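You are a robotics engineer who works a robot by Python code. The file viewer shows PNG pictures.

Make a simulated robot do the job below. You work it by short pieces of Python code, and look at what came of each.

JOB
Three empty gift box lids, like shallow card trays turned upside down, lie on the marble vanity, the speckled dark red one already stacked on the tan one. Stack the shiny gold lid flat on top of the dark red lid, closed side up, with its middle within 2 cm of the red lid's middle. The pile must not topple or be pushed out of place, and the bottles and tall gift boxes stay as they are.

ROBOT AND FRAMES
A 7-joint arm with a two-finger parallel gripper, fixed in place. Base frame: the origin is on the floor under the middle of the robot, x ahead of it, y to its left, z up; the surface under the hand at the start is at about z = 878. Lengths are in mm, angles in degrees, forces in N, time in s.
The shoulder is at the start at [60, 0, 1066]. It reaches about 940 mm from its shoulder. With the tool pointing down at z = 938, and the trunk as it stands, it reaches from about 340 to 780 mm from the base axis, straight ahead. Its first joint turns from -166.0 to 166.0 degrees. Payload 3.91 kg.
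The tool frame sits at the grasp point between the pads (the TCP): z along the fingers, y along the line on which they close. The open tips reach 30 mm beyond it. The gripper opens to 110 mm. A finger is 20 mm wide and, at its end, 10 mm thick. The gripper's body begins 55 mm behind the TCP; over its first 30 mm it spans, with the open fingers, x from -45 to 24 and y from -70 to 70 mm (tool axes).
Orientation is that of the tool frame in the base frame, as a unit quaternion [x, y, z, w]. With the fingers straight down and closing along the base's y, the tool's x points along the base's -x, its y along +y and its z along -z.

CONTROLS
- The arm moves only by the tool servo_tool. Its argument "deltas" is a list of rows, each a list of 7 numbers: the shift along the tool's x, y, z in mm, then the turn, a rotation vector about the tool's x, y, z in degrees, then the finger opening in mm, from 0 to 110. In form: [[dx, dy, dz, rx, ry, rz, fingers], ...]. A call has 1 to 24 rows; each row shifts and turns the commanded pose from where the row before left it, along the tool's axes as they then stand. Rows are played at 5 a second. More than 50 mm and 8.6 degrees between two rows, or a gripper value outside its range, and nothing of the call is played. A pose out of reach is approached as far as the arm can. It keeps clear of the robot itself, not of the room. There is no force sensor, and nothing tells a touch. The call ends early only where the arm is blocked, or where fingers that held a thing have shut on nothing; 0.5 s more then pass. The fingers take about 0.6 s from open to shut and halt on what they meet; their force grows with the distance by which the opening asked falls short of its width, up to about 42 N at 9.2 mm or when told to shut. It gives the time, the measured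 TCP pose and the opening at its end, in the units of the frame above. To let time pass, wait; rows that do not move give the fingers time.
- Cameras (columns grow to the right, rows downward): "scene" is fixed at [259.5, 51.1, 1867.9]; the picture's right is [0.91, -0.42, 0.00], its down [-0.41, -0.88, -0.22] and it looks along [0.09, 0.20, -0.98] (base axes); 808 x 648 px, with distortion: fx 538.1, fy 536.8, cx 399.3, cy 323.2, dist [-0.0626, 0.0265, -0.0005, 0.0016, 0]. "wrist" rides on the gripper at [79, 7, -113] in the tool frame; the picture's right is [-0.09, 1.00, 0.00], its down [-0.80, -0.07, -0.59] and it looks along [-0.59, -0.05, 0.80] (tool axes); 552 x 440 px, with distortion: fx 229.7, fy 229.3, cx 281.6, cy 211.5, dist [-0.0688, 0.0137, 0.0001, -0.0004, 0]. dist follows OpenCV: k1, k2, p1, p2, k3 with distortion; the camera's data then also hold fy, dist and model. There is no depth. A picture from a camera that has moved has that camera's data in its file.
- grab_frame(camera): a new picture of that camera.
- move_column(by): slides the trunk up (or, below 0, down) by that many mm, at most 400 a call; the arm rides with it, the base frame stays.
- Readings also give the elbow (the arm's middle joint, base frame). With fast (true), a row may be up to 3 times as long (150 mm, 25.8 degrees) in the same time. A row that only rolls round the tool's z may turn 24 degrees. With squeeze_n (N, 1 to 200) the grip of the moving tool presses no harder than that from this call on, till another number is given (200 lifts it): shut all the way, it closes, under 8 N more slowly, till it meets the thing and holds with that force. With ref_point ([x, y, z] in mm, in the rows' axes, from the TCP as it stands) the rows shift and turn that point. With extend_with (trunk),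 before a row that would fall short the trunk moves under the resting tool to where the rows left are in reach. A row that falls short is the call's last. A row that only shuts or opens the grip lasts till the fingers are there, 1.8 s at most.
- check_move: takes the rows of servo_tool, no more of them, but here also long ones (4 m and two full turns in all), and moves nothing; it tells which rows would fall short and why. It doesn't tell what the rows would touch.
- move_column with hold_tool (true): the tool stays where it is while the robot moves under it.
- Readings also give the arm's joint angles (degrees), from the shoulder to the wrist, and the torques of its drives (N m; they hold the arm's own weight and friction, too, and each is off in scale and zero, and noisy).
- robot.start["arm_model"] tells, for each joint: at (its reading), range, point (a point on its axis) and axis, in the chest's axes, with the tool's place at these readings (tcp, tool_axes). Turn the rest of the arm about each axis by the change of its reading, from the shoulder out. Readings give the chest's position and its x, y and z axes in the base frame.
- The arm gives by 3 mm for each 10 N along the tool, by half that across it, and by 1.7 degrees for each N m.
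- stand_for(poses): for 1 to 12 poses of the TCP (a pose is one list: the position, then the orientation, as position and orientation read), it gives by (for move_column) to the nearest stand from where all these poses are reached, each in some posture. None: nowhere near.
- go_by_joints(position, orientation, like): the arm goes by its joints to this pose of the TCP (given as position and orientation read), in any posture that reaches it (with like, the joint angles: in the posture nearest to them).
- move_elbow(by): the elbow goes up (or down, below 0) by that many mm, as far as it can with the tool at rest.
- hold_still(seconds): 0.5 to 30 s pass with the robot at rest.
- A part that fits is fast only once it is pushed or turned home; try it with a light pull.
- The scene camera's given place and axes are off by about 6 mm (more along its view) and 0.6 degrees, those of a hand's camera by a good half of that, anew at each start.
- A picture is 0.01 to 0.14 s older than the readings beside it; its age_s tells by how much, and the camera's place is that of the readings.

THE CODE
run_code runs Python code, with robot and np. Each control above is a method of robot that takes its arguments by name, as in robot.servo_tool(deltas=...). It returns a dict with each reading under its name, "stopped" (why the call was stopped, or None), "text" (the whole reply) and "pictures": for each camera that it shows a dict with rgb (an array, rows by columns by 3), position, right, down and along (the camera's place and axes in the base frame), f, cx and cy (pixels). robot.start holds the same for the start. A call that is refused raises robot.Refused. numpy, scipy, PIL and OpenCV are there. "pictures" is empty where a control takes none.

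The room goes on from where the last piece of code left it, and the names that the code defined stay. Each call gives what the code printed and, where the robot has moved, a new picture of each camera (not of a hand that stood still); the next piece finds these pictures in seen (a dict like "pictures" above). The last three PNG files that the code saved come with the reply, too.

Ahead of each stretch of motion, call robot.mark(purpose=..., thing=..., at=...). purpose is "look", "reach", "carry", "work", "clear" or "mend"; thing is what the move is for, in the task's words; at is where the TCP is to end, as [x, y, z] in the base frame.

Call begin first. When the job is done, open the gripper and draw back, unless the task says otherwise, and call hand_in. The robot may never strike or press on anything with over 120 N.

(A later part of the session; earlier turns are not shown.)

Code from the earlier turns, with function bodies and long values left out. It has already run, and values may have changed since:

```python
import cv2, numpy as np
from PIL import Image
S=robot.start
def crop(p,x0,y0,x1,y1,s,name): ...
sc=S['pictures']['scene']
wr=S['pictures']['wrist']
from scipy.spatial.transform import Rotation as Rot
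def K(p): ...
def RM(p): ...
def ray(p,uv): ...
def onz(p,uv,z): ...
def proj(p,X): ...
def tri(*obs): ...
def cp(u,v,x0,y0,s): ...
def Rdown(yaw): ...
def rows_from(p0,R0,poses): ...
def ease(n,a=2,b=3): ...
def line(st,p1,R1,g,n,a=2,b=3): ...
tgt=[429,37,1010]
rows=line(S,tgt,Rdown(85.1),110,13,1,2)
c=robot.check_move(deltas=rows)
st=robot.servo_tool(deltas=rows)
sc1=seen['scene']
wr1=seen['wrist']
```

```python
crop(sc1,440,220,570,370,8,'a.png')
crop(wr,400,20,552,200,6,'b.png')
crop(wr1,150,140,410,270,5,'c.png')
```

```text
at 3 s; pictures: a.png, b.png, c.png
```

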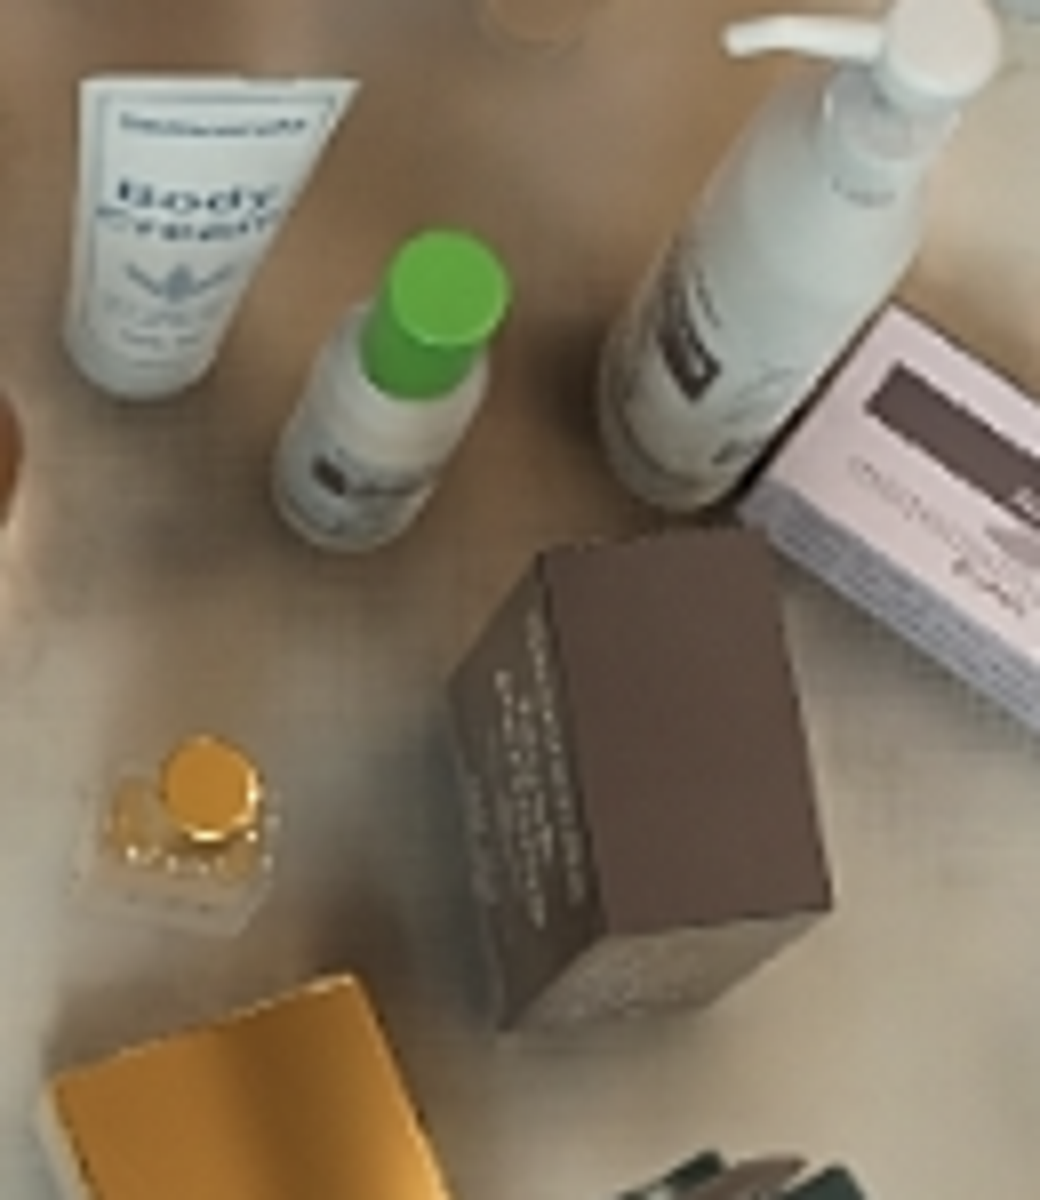

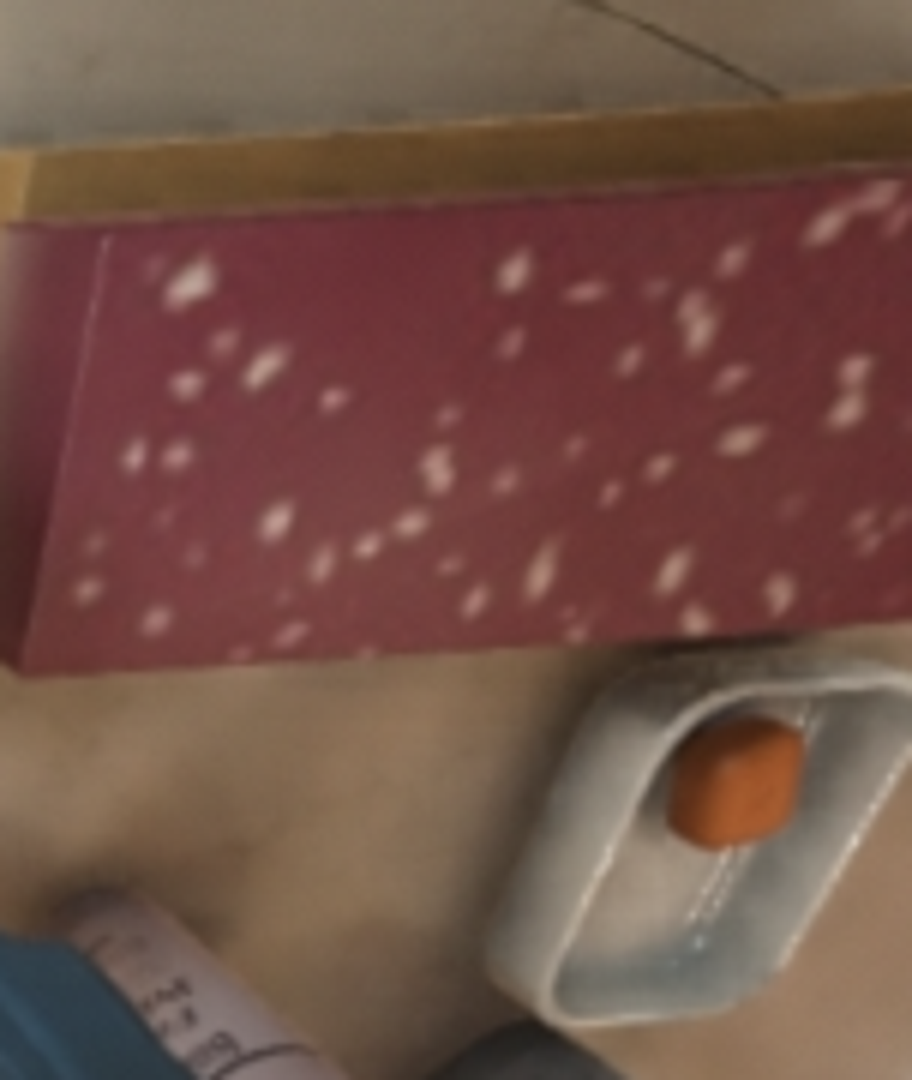

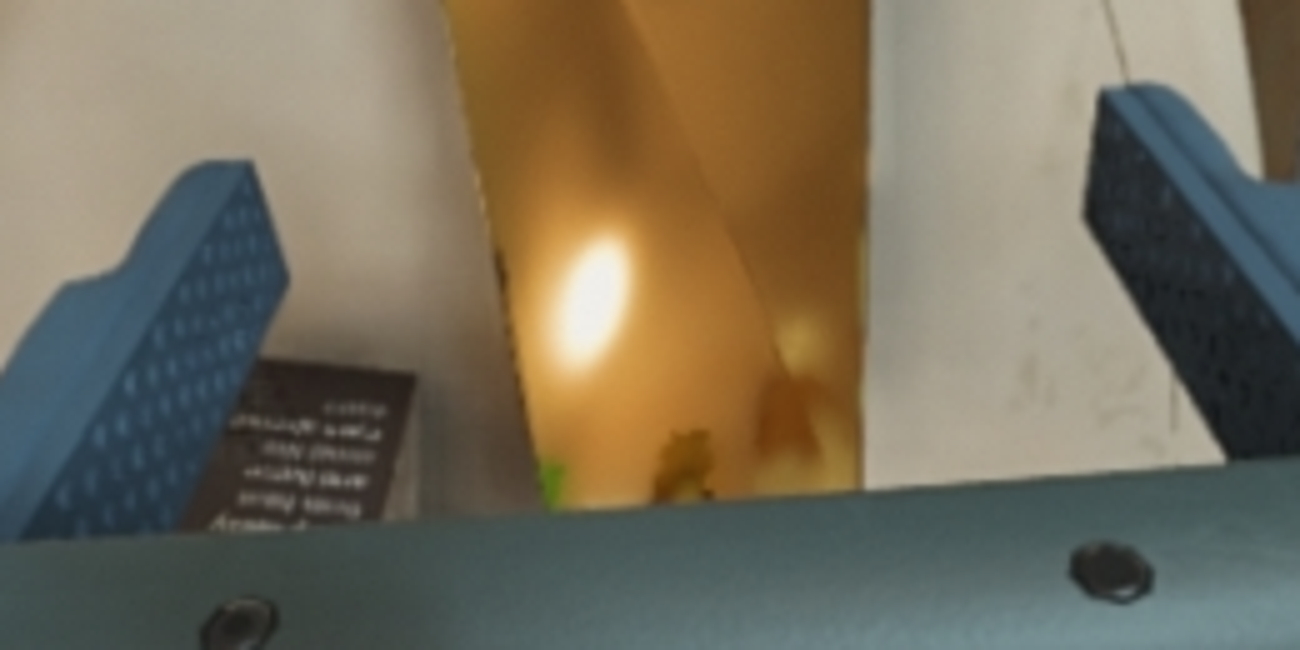

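```python
from scipy.optimize import least_squares
def adj(p,dt,dr):
    q=dict(p);R=RM(p);q['position']=np.array(p['position'])+R@dt
    R2=R@Rot.from_rotvec(dr,degrees=True).as_matrix();q['right'],q['down'],q['along']=R2.T;return q
def corner(b,sx,sy,z):
    cx,cy,yaw,W,L=b[:5];c,s=np.cos(np.radians(yaw)),np.sin(np.radians(yaw))
    x,y=sx*W/2,sy*L/2;return np.array([cx+c*x-s*y,cy+s*x+c*y,z])
Sa=lambda u,v:cp(u,v,420,300,6); Sb=lambda u,v:cp(u,v,310,105,6); Sc=lambda u,v:cp(u,v,360,200,9); Sd=lambda u,v:cp(u,v,470,400,6); Se=lambda u,v:cp(u,v,440,220,8)
Wa=lambda u,v:cp(u,v,40,80,6); Wb=lambda u,v:cp(u,v,200,70,6); Wc=lambda u,v:cp(u,v,290,20,6); Wd=lambda u,v:cp(u,v,400,20,6)
Va=lambda u,v:cp(u,v,170,0,4); Vb=lambda u,v:cp(u,v,150,140,5)
cams={'s':sc,'w':wr,'v':wr1}
# box, sx, sy, top?, cam, uv
BO=[('g',-1,1,1,'s',Se(50,1080)),('g',1,1,1,'s',Se(353,974)),('g',1,-1,1,'s',Sd(388,399)),('g',-1,-1,1,'s',Sd(150,491)),('g',-1,1,0,'s',Se(34,1105)),
('g',-1,1,1,'w',Wb(226,143)),('g',1,1,1,'w',Wb(259,463)),('g',1,-1,1,'w',Wa(331,424)),('g',-1,-1,1,'w',Wa(189,121)),('g',-1,1,0,'w',Wb(250,113)),
('r',-1,1,1,'s',Sb(134,224)),('r',1,1,1,'s',Sb(366,128)),('r',1,-1,1,'s',Sc(594,316)),('r',-1,-1,1,'s',Sc(226,476)),('r',-1,-1,0,'s',Sc(230,545)),('r',1,-1,0,'s',Sc(586,384)),
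('r',-1,-1,1,'w',Wc(768,232)),('r',1,-1,1,'w',Wc(682,677)),('r',-1,-1,0,'w',Wc(667,222)),
('t',-1,-1,1,'s',Sc(171,552)),('t',-1,-1,0,'s',Sc(177,618)),('t',1,-1,1,'s',Sc(624,358)),('t',1,-1,0,'s',Sc(614,428)),('t',-1,1,1,'s',Sb(121,324)),
('t',-1,-1,1,'w',Wc(695,150)),('t',-1,-1,0,'w',Wc(607,152)),
('b',-1,1,1,'s',Se(540,553)),('b',1,1,1,'s',Se(765,527)),('b',1,-1,1,'s',Se(832,908)),('b',-1,-1,1,'s',Se(605,935)),('b',-1,-1,0,'s',Se(500,1033)),('b',-1,1,0,'s',Se(445,685)),
('b',-1,1,1,'w',Wb(516,800)),('b',1,1,1,'w',Wb(472,958)),('b',1,-1,1,'w',Wb(135,900)),('b',-1,-1,1,'w',Wb(152,733)),('b',-1,-1,0,'w',Wb(229,530)),('b',-1,1,0,'w',Wb(511,585)),
('b',-1,-1,0,'v',Vb(417,372))]
# free points (plane tag, observations)
FP=[('T',[('s',Sd(396,643)),('w',Wa(170,318))]),
(None,[('s',Se(209,784)),('w',Wb(423,424))]),
(None,[('s',Se(449,286)),('w',Wb(777,846))]),
(None,[('s',Sc(594,567)),('w',Wc(493,626))]),
(None,[('s',Se(360,81)),('w',Wb(1007,868))]),
('R',[('s',Sc(229,376)),('w',Wd(191,282))]),('R',[('s',Sc(367,172)),('w',Wd(276,521))]),('R',[('s',Sc(109,117)),('w',Wd(514,271))]),('R',[('s',Sc(492,219)),('w',Wd(156,621))]),
('R',[('s',Sb(390,447)),('w',Wd(741,439))]),('R',[('s',Sb(467,421)),('w',Wd(673,571))]),('R',[('s',Sb(450,344)),('w',Wd(780,593))]),('R',[('s',Sb(318,535)),('w',Wd(733,260))])]
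ED=[('g',1,'v',Va(165,5)),('g',1,'v',Va(252,450)),('g',1,'v',Va(354,950)),('g',-1,'v',Va(624,10)),('g',-1,'v',Va(620,450)),('g',-1,'v',Va(611,940))]
st1=st
tips=[((10,-55,30),Vb(251,160)),((-10,-55,30),Vb(290,280)),((10,55,30),Vb(1100,90)),((-10,55,30),Vb(1083,216))]
x0=np.r_[np.zeros(12),878, 429,37,-5,72,235,28, 420,495,0,81,247,30, 415,490,0,100,250,30, 535,180,-15,45,75,100]
x0=np.r_[x0,np.concatenate([onz(sc,o[0][1],{'T':878,'R':938,None:980}[t]) for t,o in FP])]
def unpack(x):
    C={k:adj(p,*( (x[0:3],x[3:6]) if k[0]=='s' else (x[6:9],x[9:12]))) for k,p in cams.items()}
    T=x[12];B={k:x[13+6*i:19+6*i] for i,k in enumerate('grtb')}
    Z={k:(T,T+B[k][5]) for k in 'gtb'};Z['r']=(Z['t'][1],Z['t'][1]+B['r'][5])
    return C,T,B,Z,x[37:].reshape(-1,3)
def res(x):
    C,T,B,Z,P=unpack(x);r=[]
    for b,sx,sy,t,c,uv in BO: r+=list((proj(C[c],corner(B[b],sx,sy,Z[b][t]))[0]-uv)/.5)
    for (t,o),X in zip(FP,P):
        for c,uv in o: r+=list((proj(C[c],X)[0]-uv)/.4)
        if t: r.append((X[2]-(T if t=='T' else Z['r'][1]))/.3)
    for b,sx,c,uv in ED:
        X=onz(C[c],uv,Z[b][1]);a=np.radians(B[b][2])
        r.append((((X[:2]-B[b][:2])@[np.cos(a),np.sin(a)])-sx*B[b][3]/2)/.6)
    R1=Rot.from_quat(st1['orientation'])
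    for t,uv in tips: r+=list((proj(C['v'],R1.apply(t)+st1['position'])[0]-uv)/1.5)
    r+=list(x[0:3]/[4,4,7])+list(x[3:6]/.4)+list(x[6:9]/2.5)+list(x[9:12]/.25)+[(T-878)/3]
    return np.array(r)
sol=least_squares(res,x0);x=sol.x;sd=np.sqrt(np.diag(np.linalg.inv(sol.jac.T@sol.jac)))
C,T,B,Z,P=unpack(x)
print(2*sol.cost,len(sol.fun)-len(x));print(sol.fun)
print(np.round(x[:13],2).tolist(),sd[:13])
for i,k in enumerate('grtb'):print(k,B[k],sd[13+6*i:19+6*i],np.array(Z[k]))
print(P)
```

```text
48.77574934800118 90
[ 0.2  0.5  1.2 -0.6  0.  -0.6 -0.2 -0.7  0.   1.9  0.  -0.6  0.1  0.2
 -0.2 -0.2 -1.  -0.7  1.7 -0.5 -0.9  0.   0.5  0.1  0.3 -0.8 -0.3 -0.8
 -0.1 -0.4 -0.3  1.1 -0.5  0.1 -0.4 -0.3  0.2  0.3 -0.5  0.2 -0.3  0.7
  0.3 -0.5 -0.1  0.8 -0.1  0.1 -0.   0.6  0.6  0.2 -0.4  0.  -0.4  0.
  0.4 -0.  -0.2  0.1  0.5 -0.9  0.   0.2 -0.   0.1 -0.2 -0.1  0.   0.1
 -0.8 -0.1 -0.1  0.2  0.1  0.9  0.6  0.5 -0.3  0.3  0.2  0.3  0.  -0.3
  0.3  0.2  0.3  0.   0.   0.   0.  -0.6 -0.4 -0.3  0.2 -0.4 -0.6 -0.5
  0.  -0.   0.5  0.3  0.2 -0.   0.2 -0.1 -0.  -0.2  0.   0.2  0.1  0.1
 -0.1 -0.   0.5 -0.   0.1 -0.3  0.   0.2  0.   0.1 -0.1 -0.   0.1 -0.1
 -0.  -0.1  0.   0.1 -0.1 -0.  -0.1  0.   0.6 -0.4 -0.1 -0.4 -0.   0.2
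  0.4  0.4 -1.  -0.7 -0.6  1.6 -0.2  1.8  0.5 -0.3 -0.2 -0.4  0.9 -0.3
 -1.4 -0.2  0.6  0.5 -0.5  0.   1.   2.7  0.1 -0.9  0.7 -0.1]
[-1.16, -5.53, -1.38, 0.22, 0.21, -0.2, 0.07, 2.62, 6.76, 0.01, -0.23, 0.18, 877.68] [2.8 2.8 2.9 0.2 0.2 0.2 0.6 0.7 1.1 0.2 0.1 0.2 1.4]
g [432.3  42.7  -5.   73.9 232.8  44.1] [0.4 0.8 0.2 0.6 1.1 1.3] [877.7 921.8]
r [422.  491.6  -0.1  81.2 243.   42. ] [1.3 1.7 0.2 0.6 1.5 1.2] [921.9 963.9]
t [421.5 489.9  -0.2 104.3 233.2  44.2] [1.3 1.7 0.3 0.9 1.7 1.5] [877.7 921.9]
b [550.2 165.9 -17.9  49.1  84.1 112.1] [0.6 0.5 0.3 0.6 0.5 1.1] [877.7 989.8]
[[ 437.  -146.8  877.7]
 [ 458.   201.   967. ]
 [ 543.5  270.2 1009.8]
 [ 420.1  294.2 1059.1]
 [ 542.4  315.5 1024.8]
 [ 390.2  388.   963.9]
 [ 433.9  416.6  963.9]
 [ 391.6  449.2  963.9]
 [ 452.6  396.7  963.9]
 [ 423.8  508.3  963.9]
 [ 449.   506.5  963.9]
 [ 455.2  532.8  963.9]
 [ 392.2  490.6  963.9]]
at 3 s; pictures: none, as the robot has not moved
```

```python
def show(f,x0=x0):
    s=least_squares(f,x0);C,T,B,Z,P=unpack(s.x);sd=np.sqrt(np.diag(np.linalg.pinv(s.jac.T@s.jac)))
    print(round(2*s.cost,1),np.round(s.x[:13],2).tolist(),sd[12])
    for k in 'grt':print('  ',k,B[k],np.array(Z[k]))
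    return s
def v1(x):
    r=res(x);r[-21:-13]*=0.01;return r
def v2(x):
    r=res(x);r[-1]*=0.01;return r
def v3(x):
    r=res(x);r[-1]*=0.01;r[-21:-13]*=0.01;return r
for f in (v1,v2,v3):show(f)
```

```text
37.3 [-1.18, -4.82, -4.17, 0.22, 0.21, -0.46, -1.15, 2.71, 4.55, -0.14, -0.06, 0.01, 879.58] 2.346538461494176
   g [432.9  41.7  -4.8  74.1 233.1  43.5] [879.6 923.1]
   r [420.4 490.9   0.2  81.3 243.1  42.1] [923.9 965.9]
   t [419.9 489.2   0.1 104.3 233.2  44.3] [879.6 923.9]
48.8 [-1.15, -5.53, -1.43, 0.22, 0.2, -0.2, 0.08, 2.61, 6.79, 0.02, -0.23, 0.18, 877.59] 1.5653512992191125
   g [432.3  42.7  -5.   73.9 232.8  44.1] [877.6 921.7]
   r [422.  491.7  -0.1  81.3 243.1  42. ] [921.8 963.8]
   t [421.5 490.   -0.2 104.3 233.2  44.3] [877.6 921.8]
36.6 [-0.87, -4.93, -3.38, 0.23, 0.24, -0.46, -1.54, 3.84, 3.91, -0.17, -0.07, 0.01, 882.08] 3.759530023885948
   g [433.3  41.7  -4.8  73.8 232.5  43.2] [882.1 925.3]
   r [420.9 489.6   0.2  81.  242.4  41.9] [926.1 968. ]
   t [420.4 487.8   0.1 104.  232.5  44.1] [882.1 926.1]
at 3 s; pictures: none, as the robot has not moved
```

```python
g=[432.5,42.2,919]
robot.mark(purpose='reach',thing='shiny gold lid',at=g)
rows=line(st,g,Rdown(85.1),100,6,1,3)+[[0,0,0,0,0,0,0]]
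st=robot.servo_tool(deltas=rows,squeeze_n=10); print(st['text'])
```

```text
clock: 6.7
position: [433.1, 43.2, 918.7]
orientation: [-0.675, 0.738, -0.002, -0.002]
finger_gap: 74.7
joint angles: [-6.7, 20.7, 0.0, 129.6, -0.6, 29.6, -77.6]
joint torques: [-0.84, -10.64, -0.01, -3.69, -0.06, -0.01, 0.22]
elbow: [228.7, 19.4, 1407.2]
joints allow a turn about the tool's z of: [310.0, -160.0]
trunk travel left (down, up): [-511.0, 99.0]
chest position: [-0.6, -0.0, 1065.9]
chest axes: [[1.0, 0.0, 0.0], [0.0, 1.0, -0.0001], [0.0, 0.0001, 1.0]]
at 7 s; pictures: scene, wrist
```

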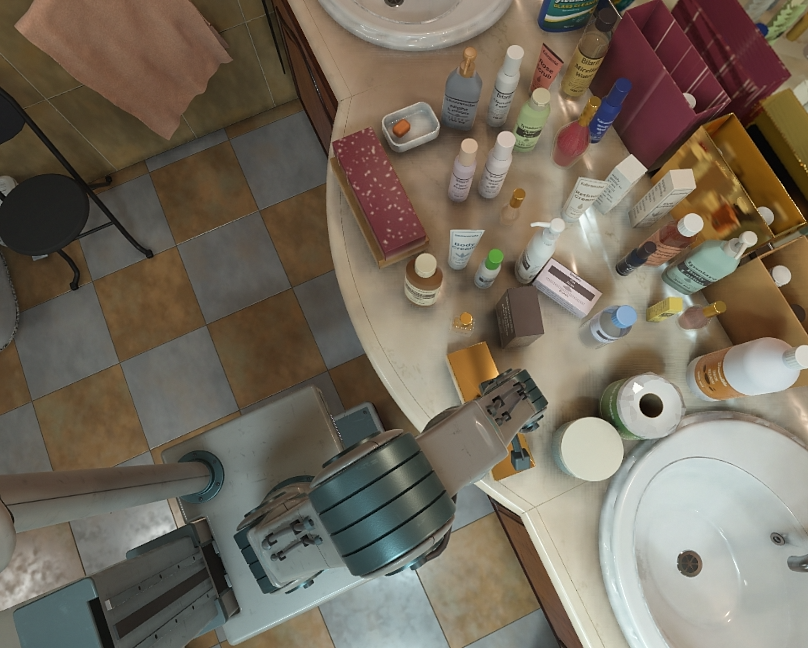

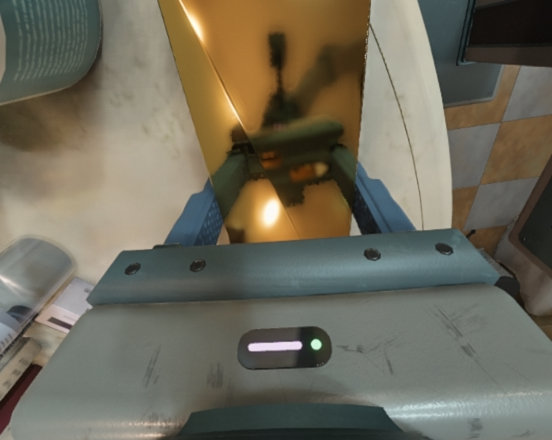

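```python
stg=st;sc2=seen['scene'];wr2=seen['wrist']
def draw(p,boxes,reg,s,name):
    q=adj(p,*((x[0:3],x[3:6]) if p['rgb'].shape[1]==808 else (x[6:9],x[9:12])))
    x0_,y0_,x1,y1=reg
    im=np.array(Image.fromarray(p['rgb']).crop(reg).resize(((x1-x0_)*s,(y1-y0_)*s),Image.BICUBIC))
    for cs in boxes:
        for i in range(4):
            pts=np.linspace(cs[i],cs[(i+1)%4],25);c=(pts-q['position'])@RM(q)
            pts=pts[(c[:,2]>0)&(np.hypot(c[:,0],c[:,1])<1.8*c[:,2])]
            if len(pts):
                for u in (proj(q,pts)+.5-[x0_,y0_])*s: cv2.circle(im,(int(u[0]),int(u[1])),2,(0,255,255),-1)
    Image.fromarray(im).save(name)
top=lambda k:np.array([corner(B[k],a,b,Z[k][1]) for a,b in [(-1,-1),(1,-1),(1,1),(-1,1)]])
draw(wr2,[top('g')],(130,0,430,260),4,'a.png');draw(sc2,[top('g')],(420,320,570,500),6,'b.png')
Rg=Rot.from_quat(stg['orientation']);Gt=Rg.inv().apply(top('g')-stg['position']);print(Gt)
from scipy.interpolate import PchipInterpolator
W=np.array([stg['position'],[433,43.5,990],[432,55,1060],[430,95,1120],[428,160,1140],[425,300,1142],[423,420,1140],[422,472,1120],[421.8,490,1075],[421.8,491.5,1030]])
d=np.r_[0,np.cumsum(np.linalg.norm(np.diff(W,axis=0),axis=1))];f=PchipInterpolator(d/d[-1],W)
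R1=Rdown(89.95);rv=(Rg.inv()*R1).as_rotvec()
poses=[(f(s),Rg*Rot.from_rotvec(rv*np.clip((s-.15)/.6,0,1)),0) for s in ease(22,3,3)]
rows=rows_from(stg['position'],Rg,poses);print(np.array([p[0] for p in poses]),np.linalg.norm(np.array(rows)[:,:3],axis=1))
print(robot.check_move(deltas=rows)['text'])
```

```text
[[ 117.    37.5   -2.4]
 [ 116.9  -36.4   -2.4]
 [-115.9  -36.    -3.7]
 [-115.7   37.9   -3.7]]
[[ 433.1   43.2  927.9]
 [ 433.1   43.2  946.1]
 [ 433.    43.4  973.4]
 [ 432.9   44.8 1009.9]
 [ 432.3   51.4 1046.2]
 [ 431.5   63.1 1080.5]
 [ 430.4   85.1 1112. ]
 [ 429.3  113.6 1129.2]
 [ 428.2  150.6 1139.2]
 [ 427.3  186.6 1140.7]
 [ 426.5  222.9 1141.4]
 [ 425.8  259.6 1141.9]
 [ 425.1  296.2 1142. ]
 [ 424.4  332.8 1141.9]
 [ 423.8  369.6 1141.4]
 [ 423.2  405.8 1140.5]
 [ 422.6  442.7 1135.6]
 [ 422.   473.3 1118.6]
 [ 421.8  488.6 1084.7]
 [ 421.8  490.9 1057.7]
 [ 421.8  491.4 1039.3]
 [ 421.8  491.5 1030. ]] [ 9.2 18.3 27.3 36.5 36.9 36.3 38.5 33.3 38.3 36.  36.4 36.7 36.6 36.7
 36.8 36.2 37.2 35.  37.2 27.2 18.3  9.3]
every row is in reach
at 7 s; pictures: scene, wrist, a.png, b.png
```

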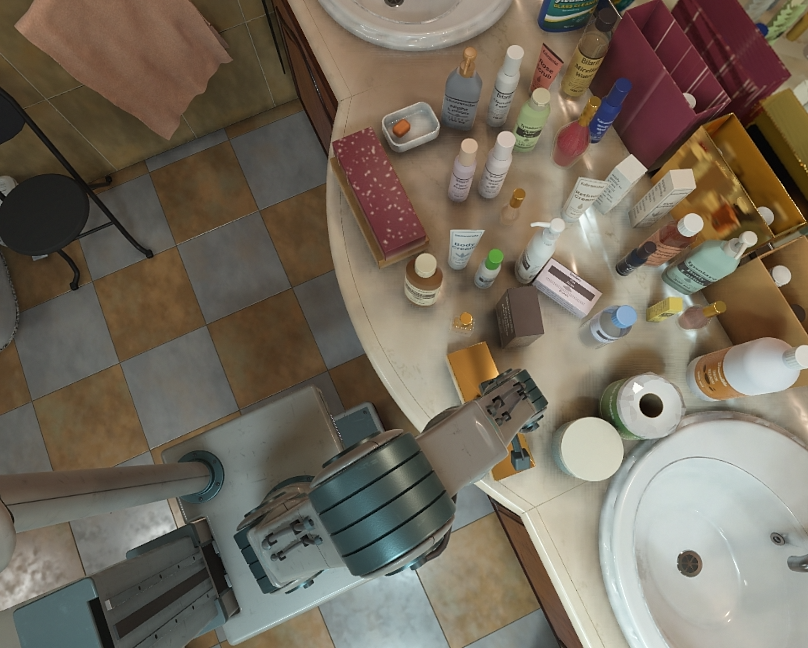

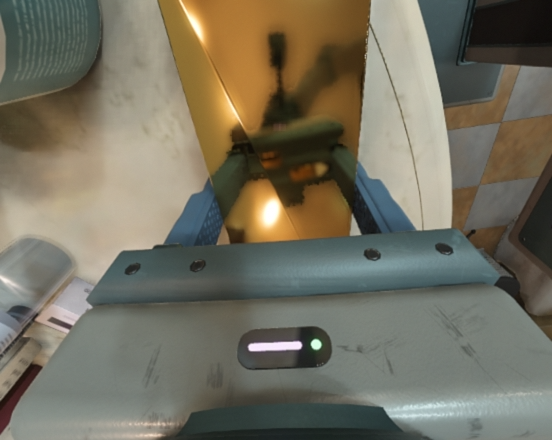

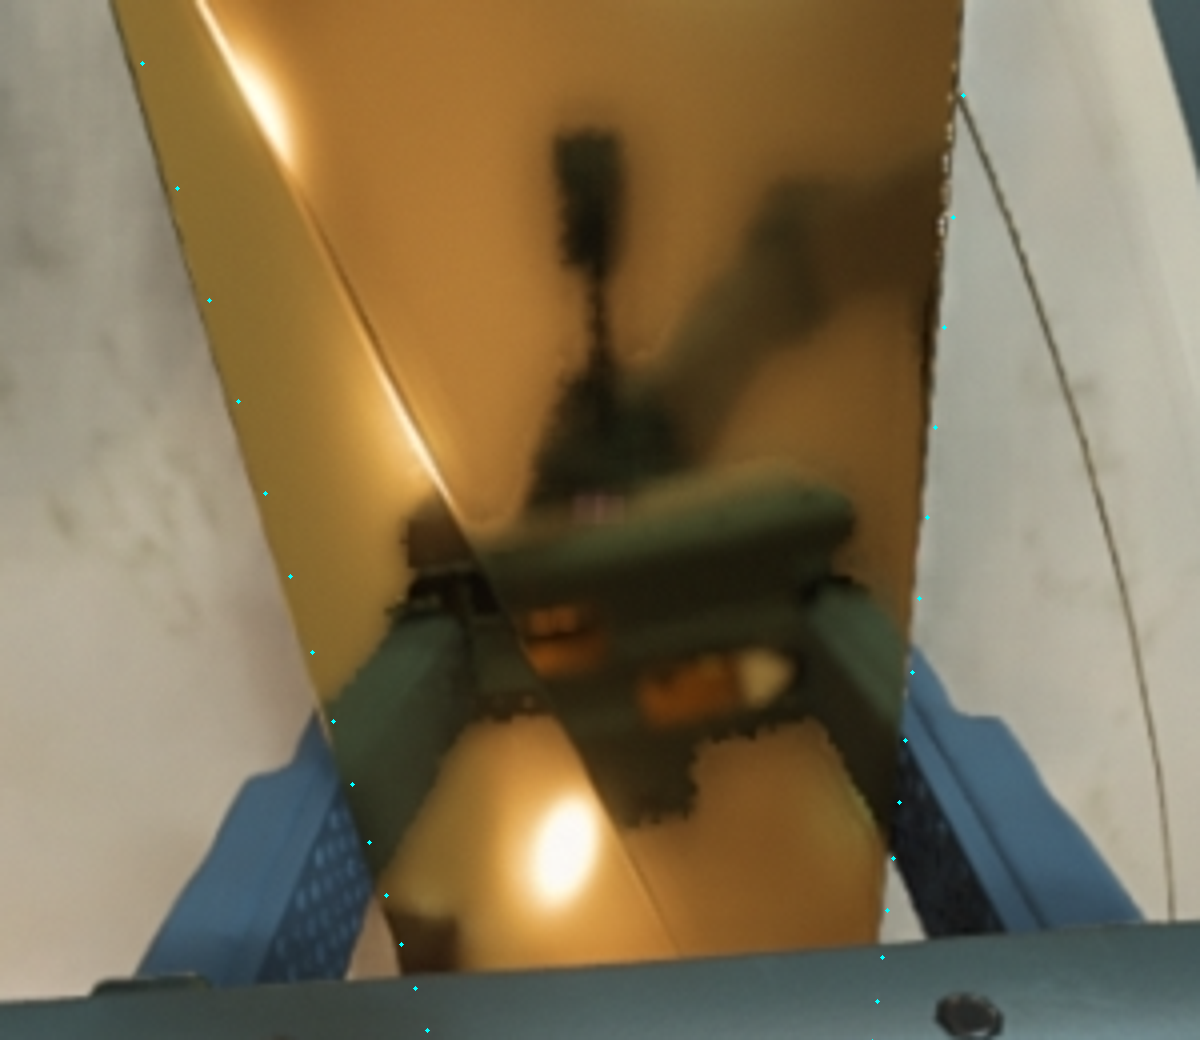

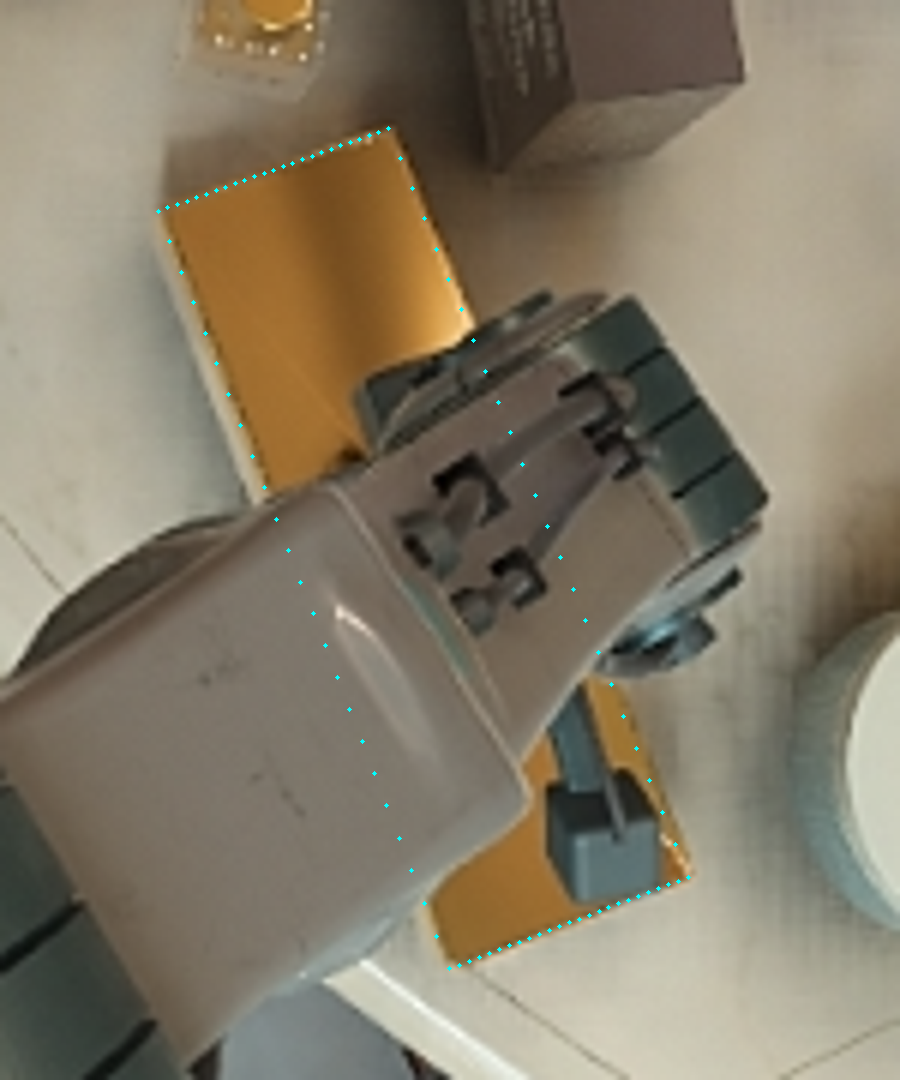

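```python
robot.mark(purpose='carry',thing='shiny gold lid',at=[421.8,491.5,1005])
st=robot.servo_tool(deltas=rows);print(st['text'])
sc3=robot.grab_frame(camera='scene')['pictures']['scene'];wr3=robot.grab_frame(camera='wrist')['pictures']['wrist']
Gn=Rot.from_quat(st['orientation']).apply(Gt)+st['position'];print(Gn)
draw(wr3,[Gn,top('r')],(130,0,430,260),4,'a.png');draw(sc3,[Gn,top('r')],(310,95,470,305),6,'b.png')
```

```text
clock: 11.5
position: [420.2, 491.7, 1029.0]
orientation: [0.709, -0.706, 0.0, -0.002]
finger_gap: 74.7
joint angles: [-44.6, 40.3, 15.6, 73.4, -10.9, 67.5, -29.4]
joint torques: [-0.61, -17.26, 1.91, -6.12, -0.02, 0.02, 0.18]
elbow: [247.8, 200.7, 1333.3]
joints allow a turn about the tool's z of: [230.0, -160.0]
trunk travel left (down, up): [-511.0, 99.0]
chest position: [-0.5, 0.3, 1065.9]
chest axes: [[1.0, 0.0, -0.0001], [0.0, 1.0, -0.0003], [0.0001, 0.0003, 1.0]]
[[ 383.2  374.5 1031. ]
 [ 457.1  375.  1031.2]
 [ 455.7  607.7 1033.1]
 [ 381.8  607.3 1032.9]]
at 12 s; pictures: scene, wrist, a.png, b.png
```

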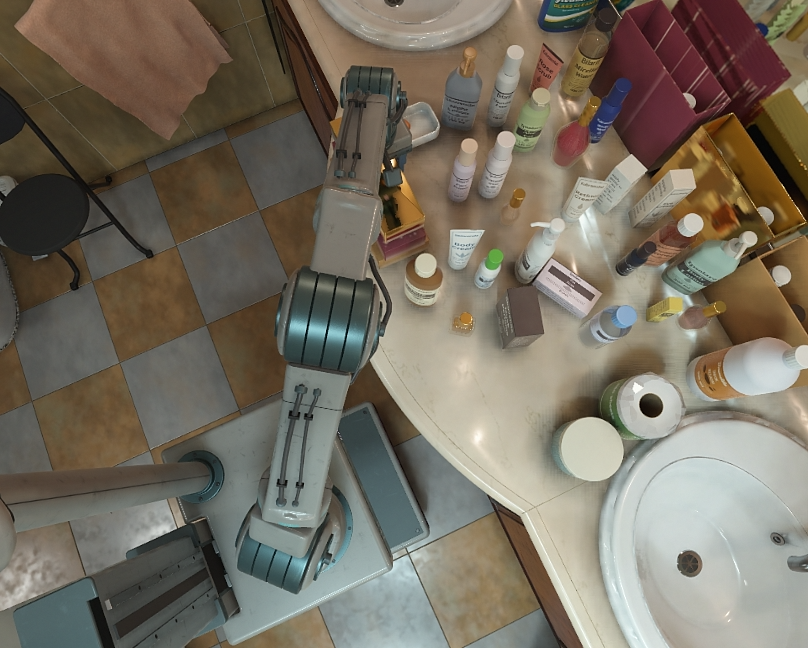

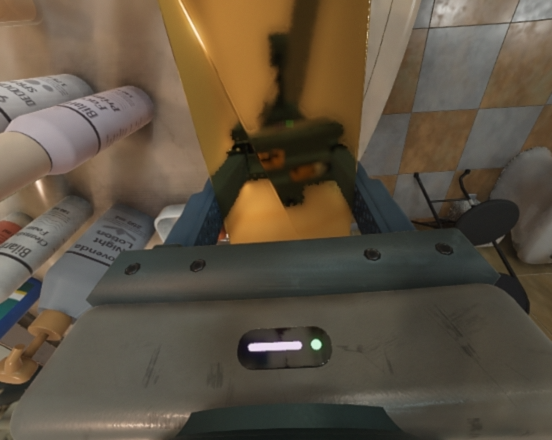

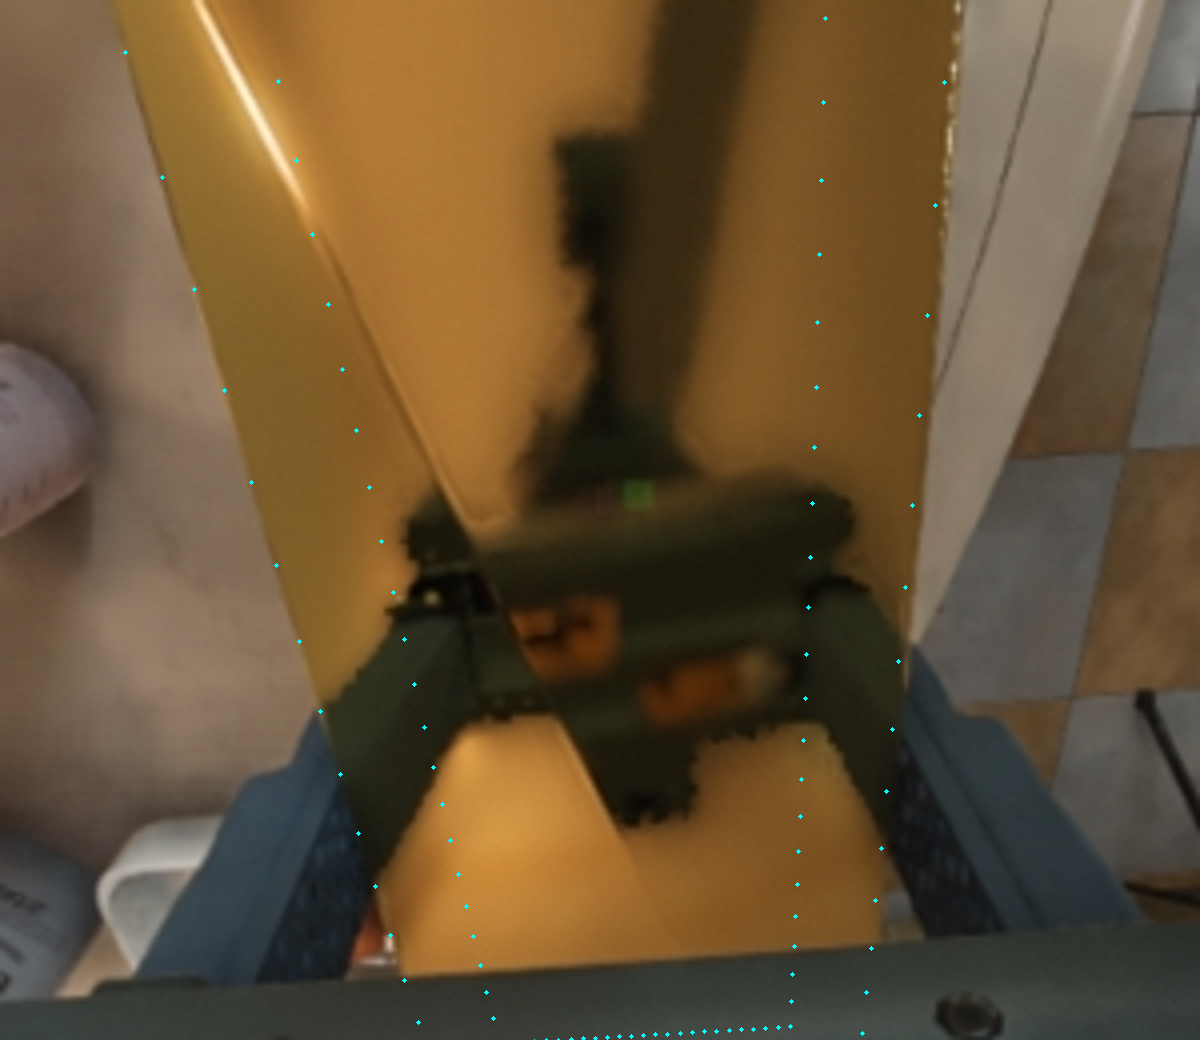

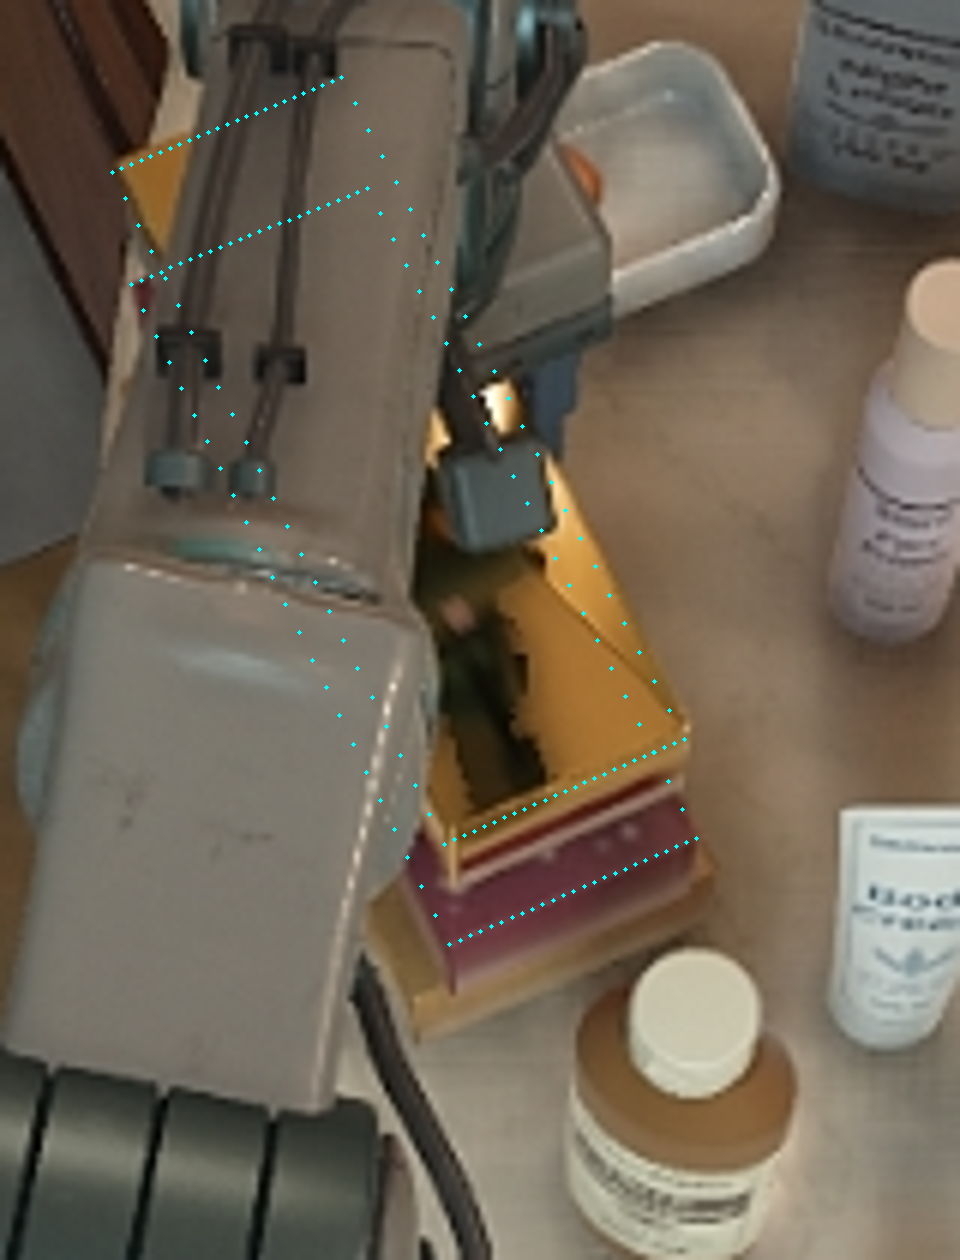

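```python
st3=st
crop(sc3,370,200,440,275,14,'a.png');crop(sc3,320,110,360,160,14,'b.png')
```

```text
at 12 s; pictures: a.png, b.png
```

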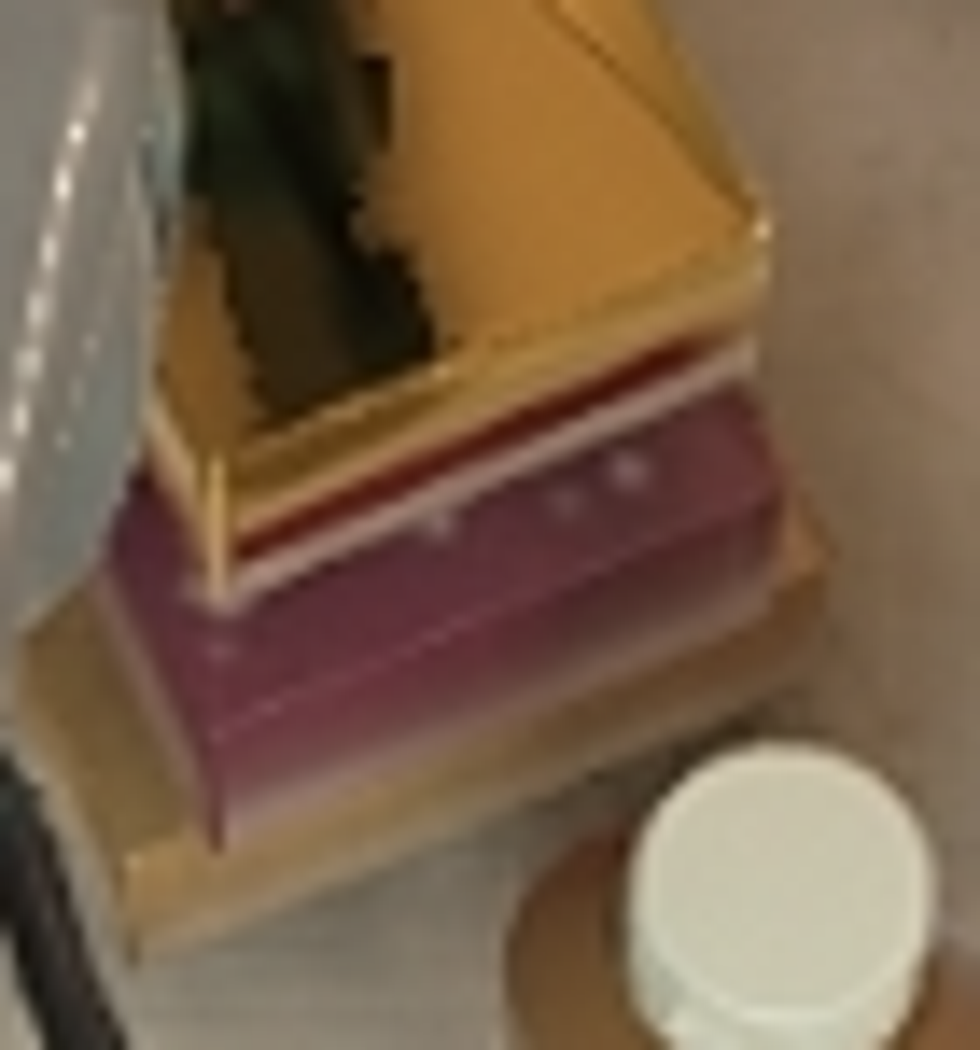

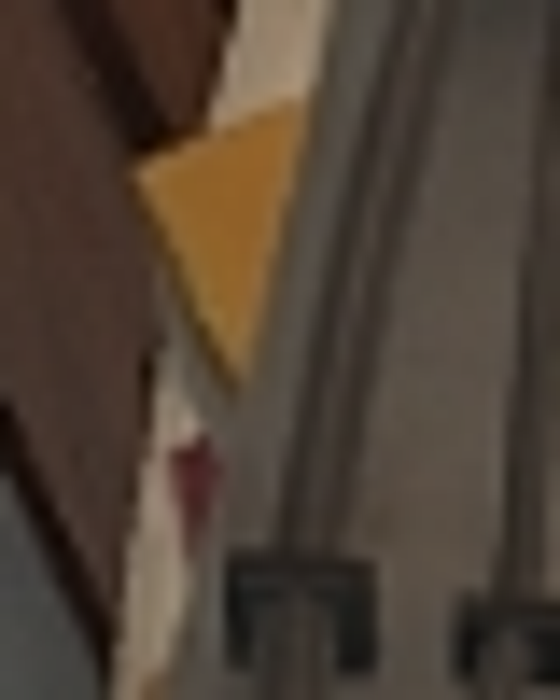

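```python
Sf=lambda u,v:cp(u,v,370,200,14);Sg=lambda u,v:cp(u,v,320,110,14);Vc=lambda u,v:cp(u,v,130,0,4)
HO=[(-1,-1,1,Sf(213,462)),(-1,-1,0,Sf(220,615)),(1,-1,1,Sf(773,226)),(1,-1,0,Sf(755,372)),(-1,1,1,Sg(132,170))]
ED2=[(1,Vc(112,10)),(1,Vc(227,400)),(1,Vc(402,965)),(-1,Vc(964,10)),(-1,Vc(933,400)),(-1,Vc(879,935))]
cams['u']=wr2
R3=Rot.from_quat(st3['orientation'])
def res2(y):
    xx=y[:-9];e=y[-9:];C,T,B,Z,P=unpack(xx);r=list(res(xx))
    b=B['g'].copy();b[0]+=e[6];b[2]+=e[7]
    for sx,sy,t,uv in HO:
        X=R3.apply(Rot.from_rotvec(e[3:6],degrees=True).apply(Rg.inv().apply(corner(b,sx,sy,Z['g'][t])-stg['position'])))+st3['position']+e[:3]
        r+=list((proj(C['s'],X)[0]-uv)/.4)
    for sx,uv in ED2:
        X=onz(C['u'],uv,Z['g'][1]);a=np.radians(b[2]);r.append((((X[:2]-b[:2])@[np.cos(a),np.sin(a)])-sx*b[3]/2)/.3)
    r+=list(e[:3]/.8)+list(e[3:6]/.35)+[e[6]/1,e[7]/.3,e[8],(b[3]-75)/.5]
    return np.array(r)
s2=least_squares(res2,np.r_[x,np.zeros(9)]);x=s2.x[:-9];e=s2.x[-9:];C,T,B,Z,P=unpack(x)
print(2*s2.cost,np.round(x[:13],2).tolist(),e)
for k in 'grt':print(k,B[k],np.array(Z[k]))
b=B['g'].copy();b[0]+=e[6];b[2]+=e[7]
Hb=np.array([R3.apply(Rot.from_rotvec(e[3:6],degrees=True).apply(Rg.inv().apply(corner(b,sx,sy,T)-stg['position'])))+st3['position']+e[:3] for sx,sy in [(-1,-1),(1,-1),(1,1),(-1,1)]])
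print(Hb,top('r'),(top('r')-Hb).mean(0))
```

```text
65.47567907856015 [-1.43, -4.63, -0.17, 0.25, 0.23, -0.37, -0.44, 2.54, 6.45, -0.01, -0.12, 0.06, 878.02] [ 0.5  0.8  0.5 -0.1  0.2 -0.1  0.9  0.1  0. ]
g [432.6  42.9  -4.9  74.  232.2  44.6] [878.  922.6]
r [421.  490.7   0.1  81.  242.3  42.2] [922.7 965. ]
t [420.6 489.1  -0.  104.1 232.5  44.7] [878.  922.7]
[[385.4 376.  988.2]
 [459.4 376.8 988.3]
 [456.7 609.  989.4]
 [382.7 608.1 989.3]] [[380.6 369.4 965. ]
 [461.6 369.5 965. ]
 [461.4 611.9 965. ]
 [380.3 611.8 965. ]] [ -0.1  -1.8 -23.8]
at 12 s; pictures: none, as the robot has not moved
```

```python
p1=np.array(st['position'])+[0,-1.8,-24.3]
robot.mark(purpose='carry',thing='shiny gold lid',at=p1.tolist())
st=robot.servo_tool(deltas=line(st,p1,Rot.from_euler('zx',[-.5,-.2],degrees=True)*R3,0,5,0,4));print(st['text'])
sc4=robot.grab_frame(camera='scene')['pictures']['scene'];wr4=robot.grab_frame(camera='wrist')['pictures']['wrist']
crop(sc4,370,200,440,275,14,'a.png');crop(wr4,130,0,430,260,4,'b.png')
```

```text
clock: 13.0
position: [420.5, 490.8, 1007.7]
orientation: [-0.705, 0.709, -0.001, 0.001]
finger_gap: 74.7
joint angles: [-44.5, 41.4, 15.2, 75.1, -11.2, 64.9, -28.8]
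joint torques: [-0.52, -15.34, 1.36, -5.26, -0.15, 0.16, 0.25]
elbow: [252.0, 201.1, 1326.9]
joints allow a turn about the tool's z of: [240.0, -160.0]
trunk travel left (down, up): [-511.0, 99.0]
chest position: [-0.6, 0.1, 1065.9]
chest axes: [[1.0, 0.0001, 0.0], [-0.0001, 1.0, -0.0002], [0.0, 0.0002, 1.0]]
at 13 s; pictures: scene, wrist, a.png, b.png
```

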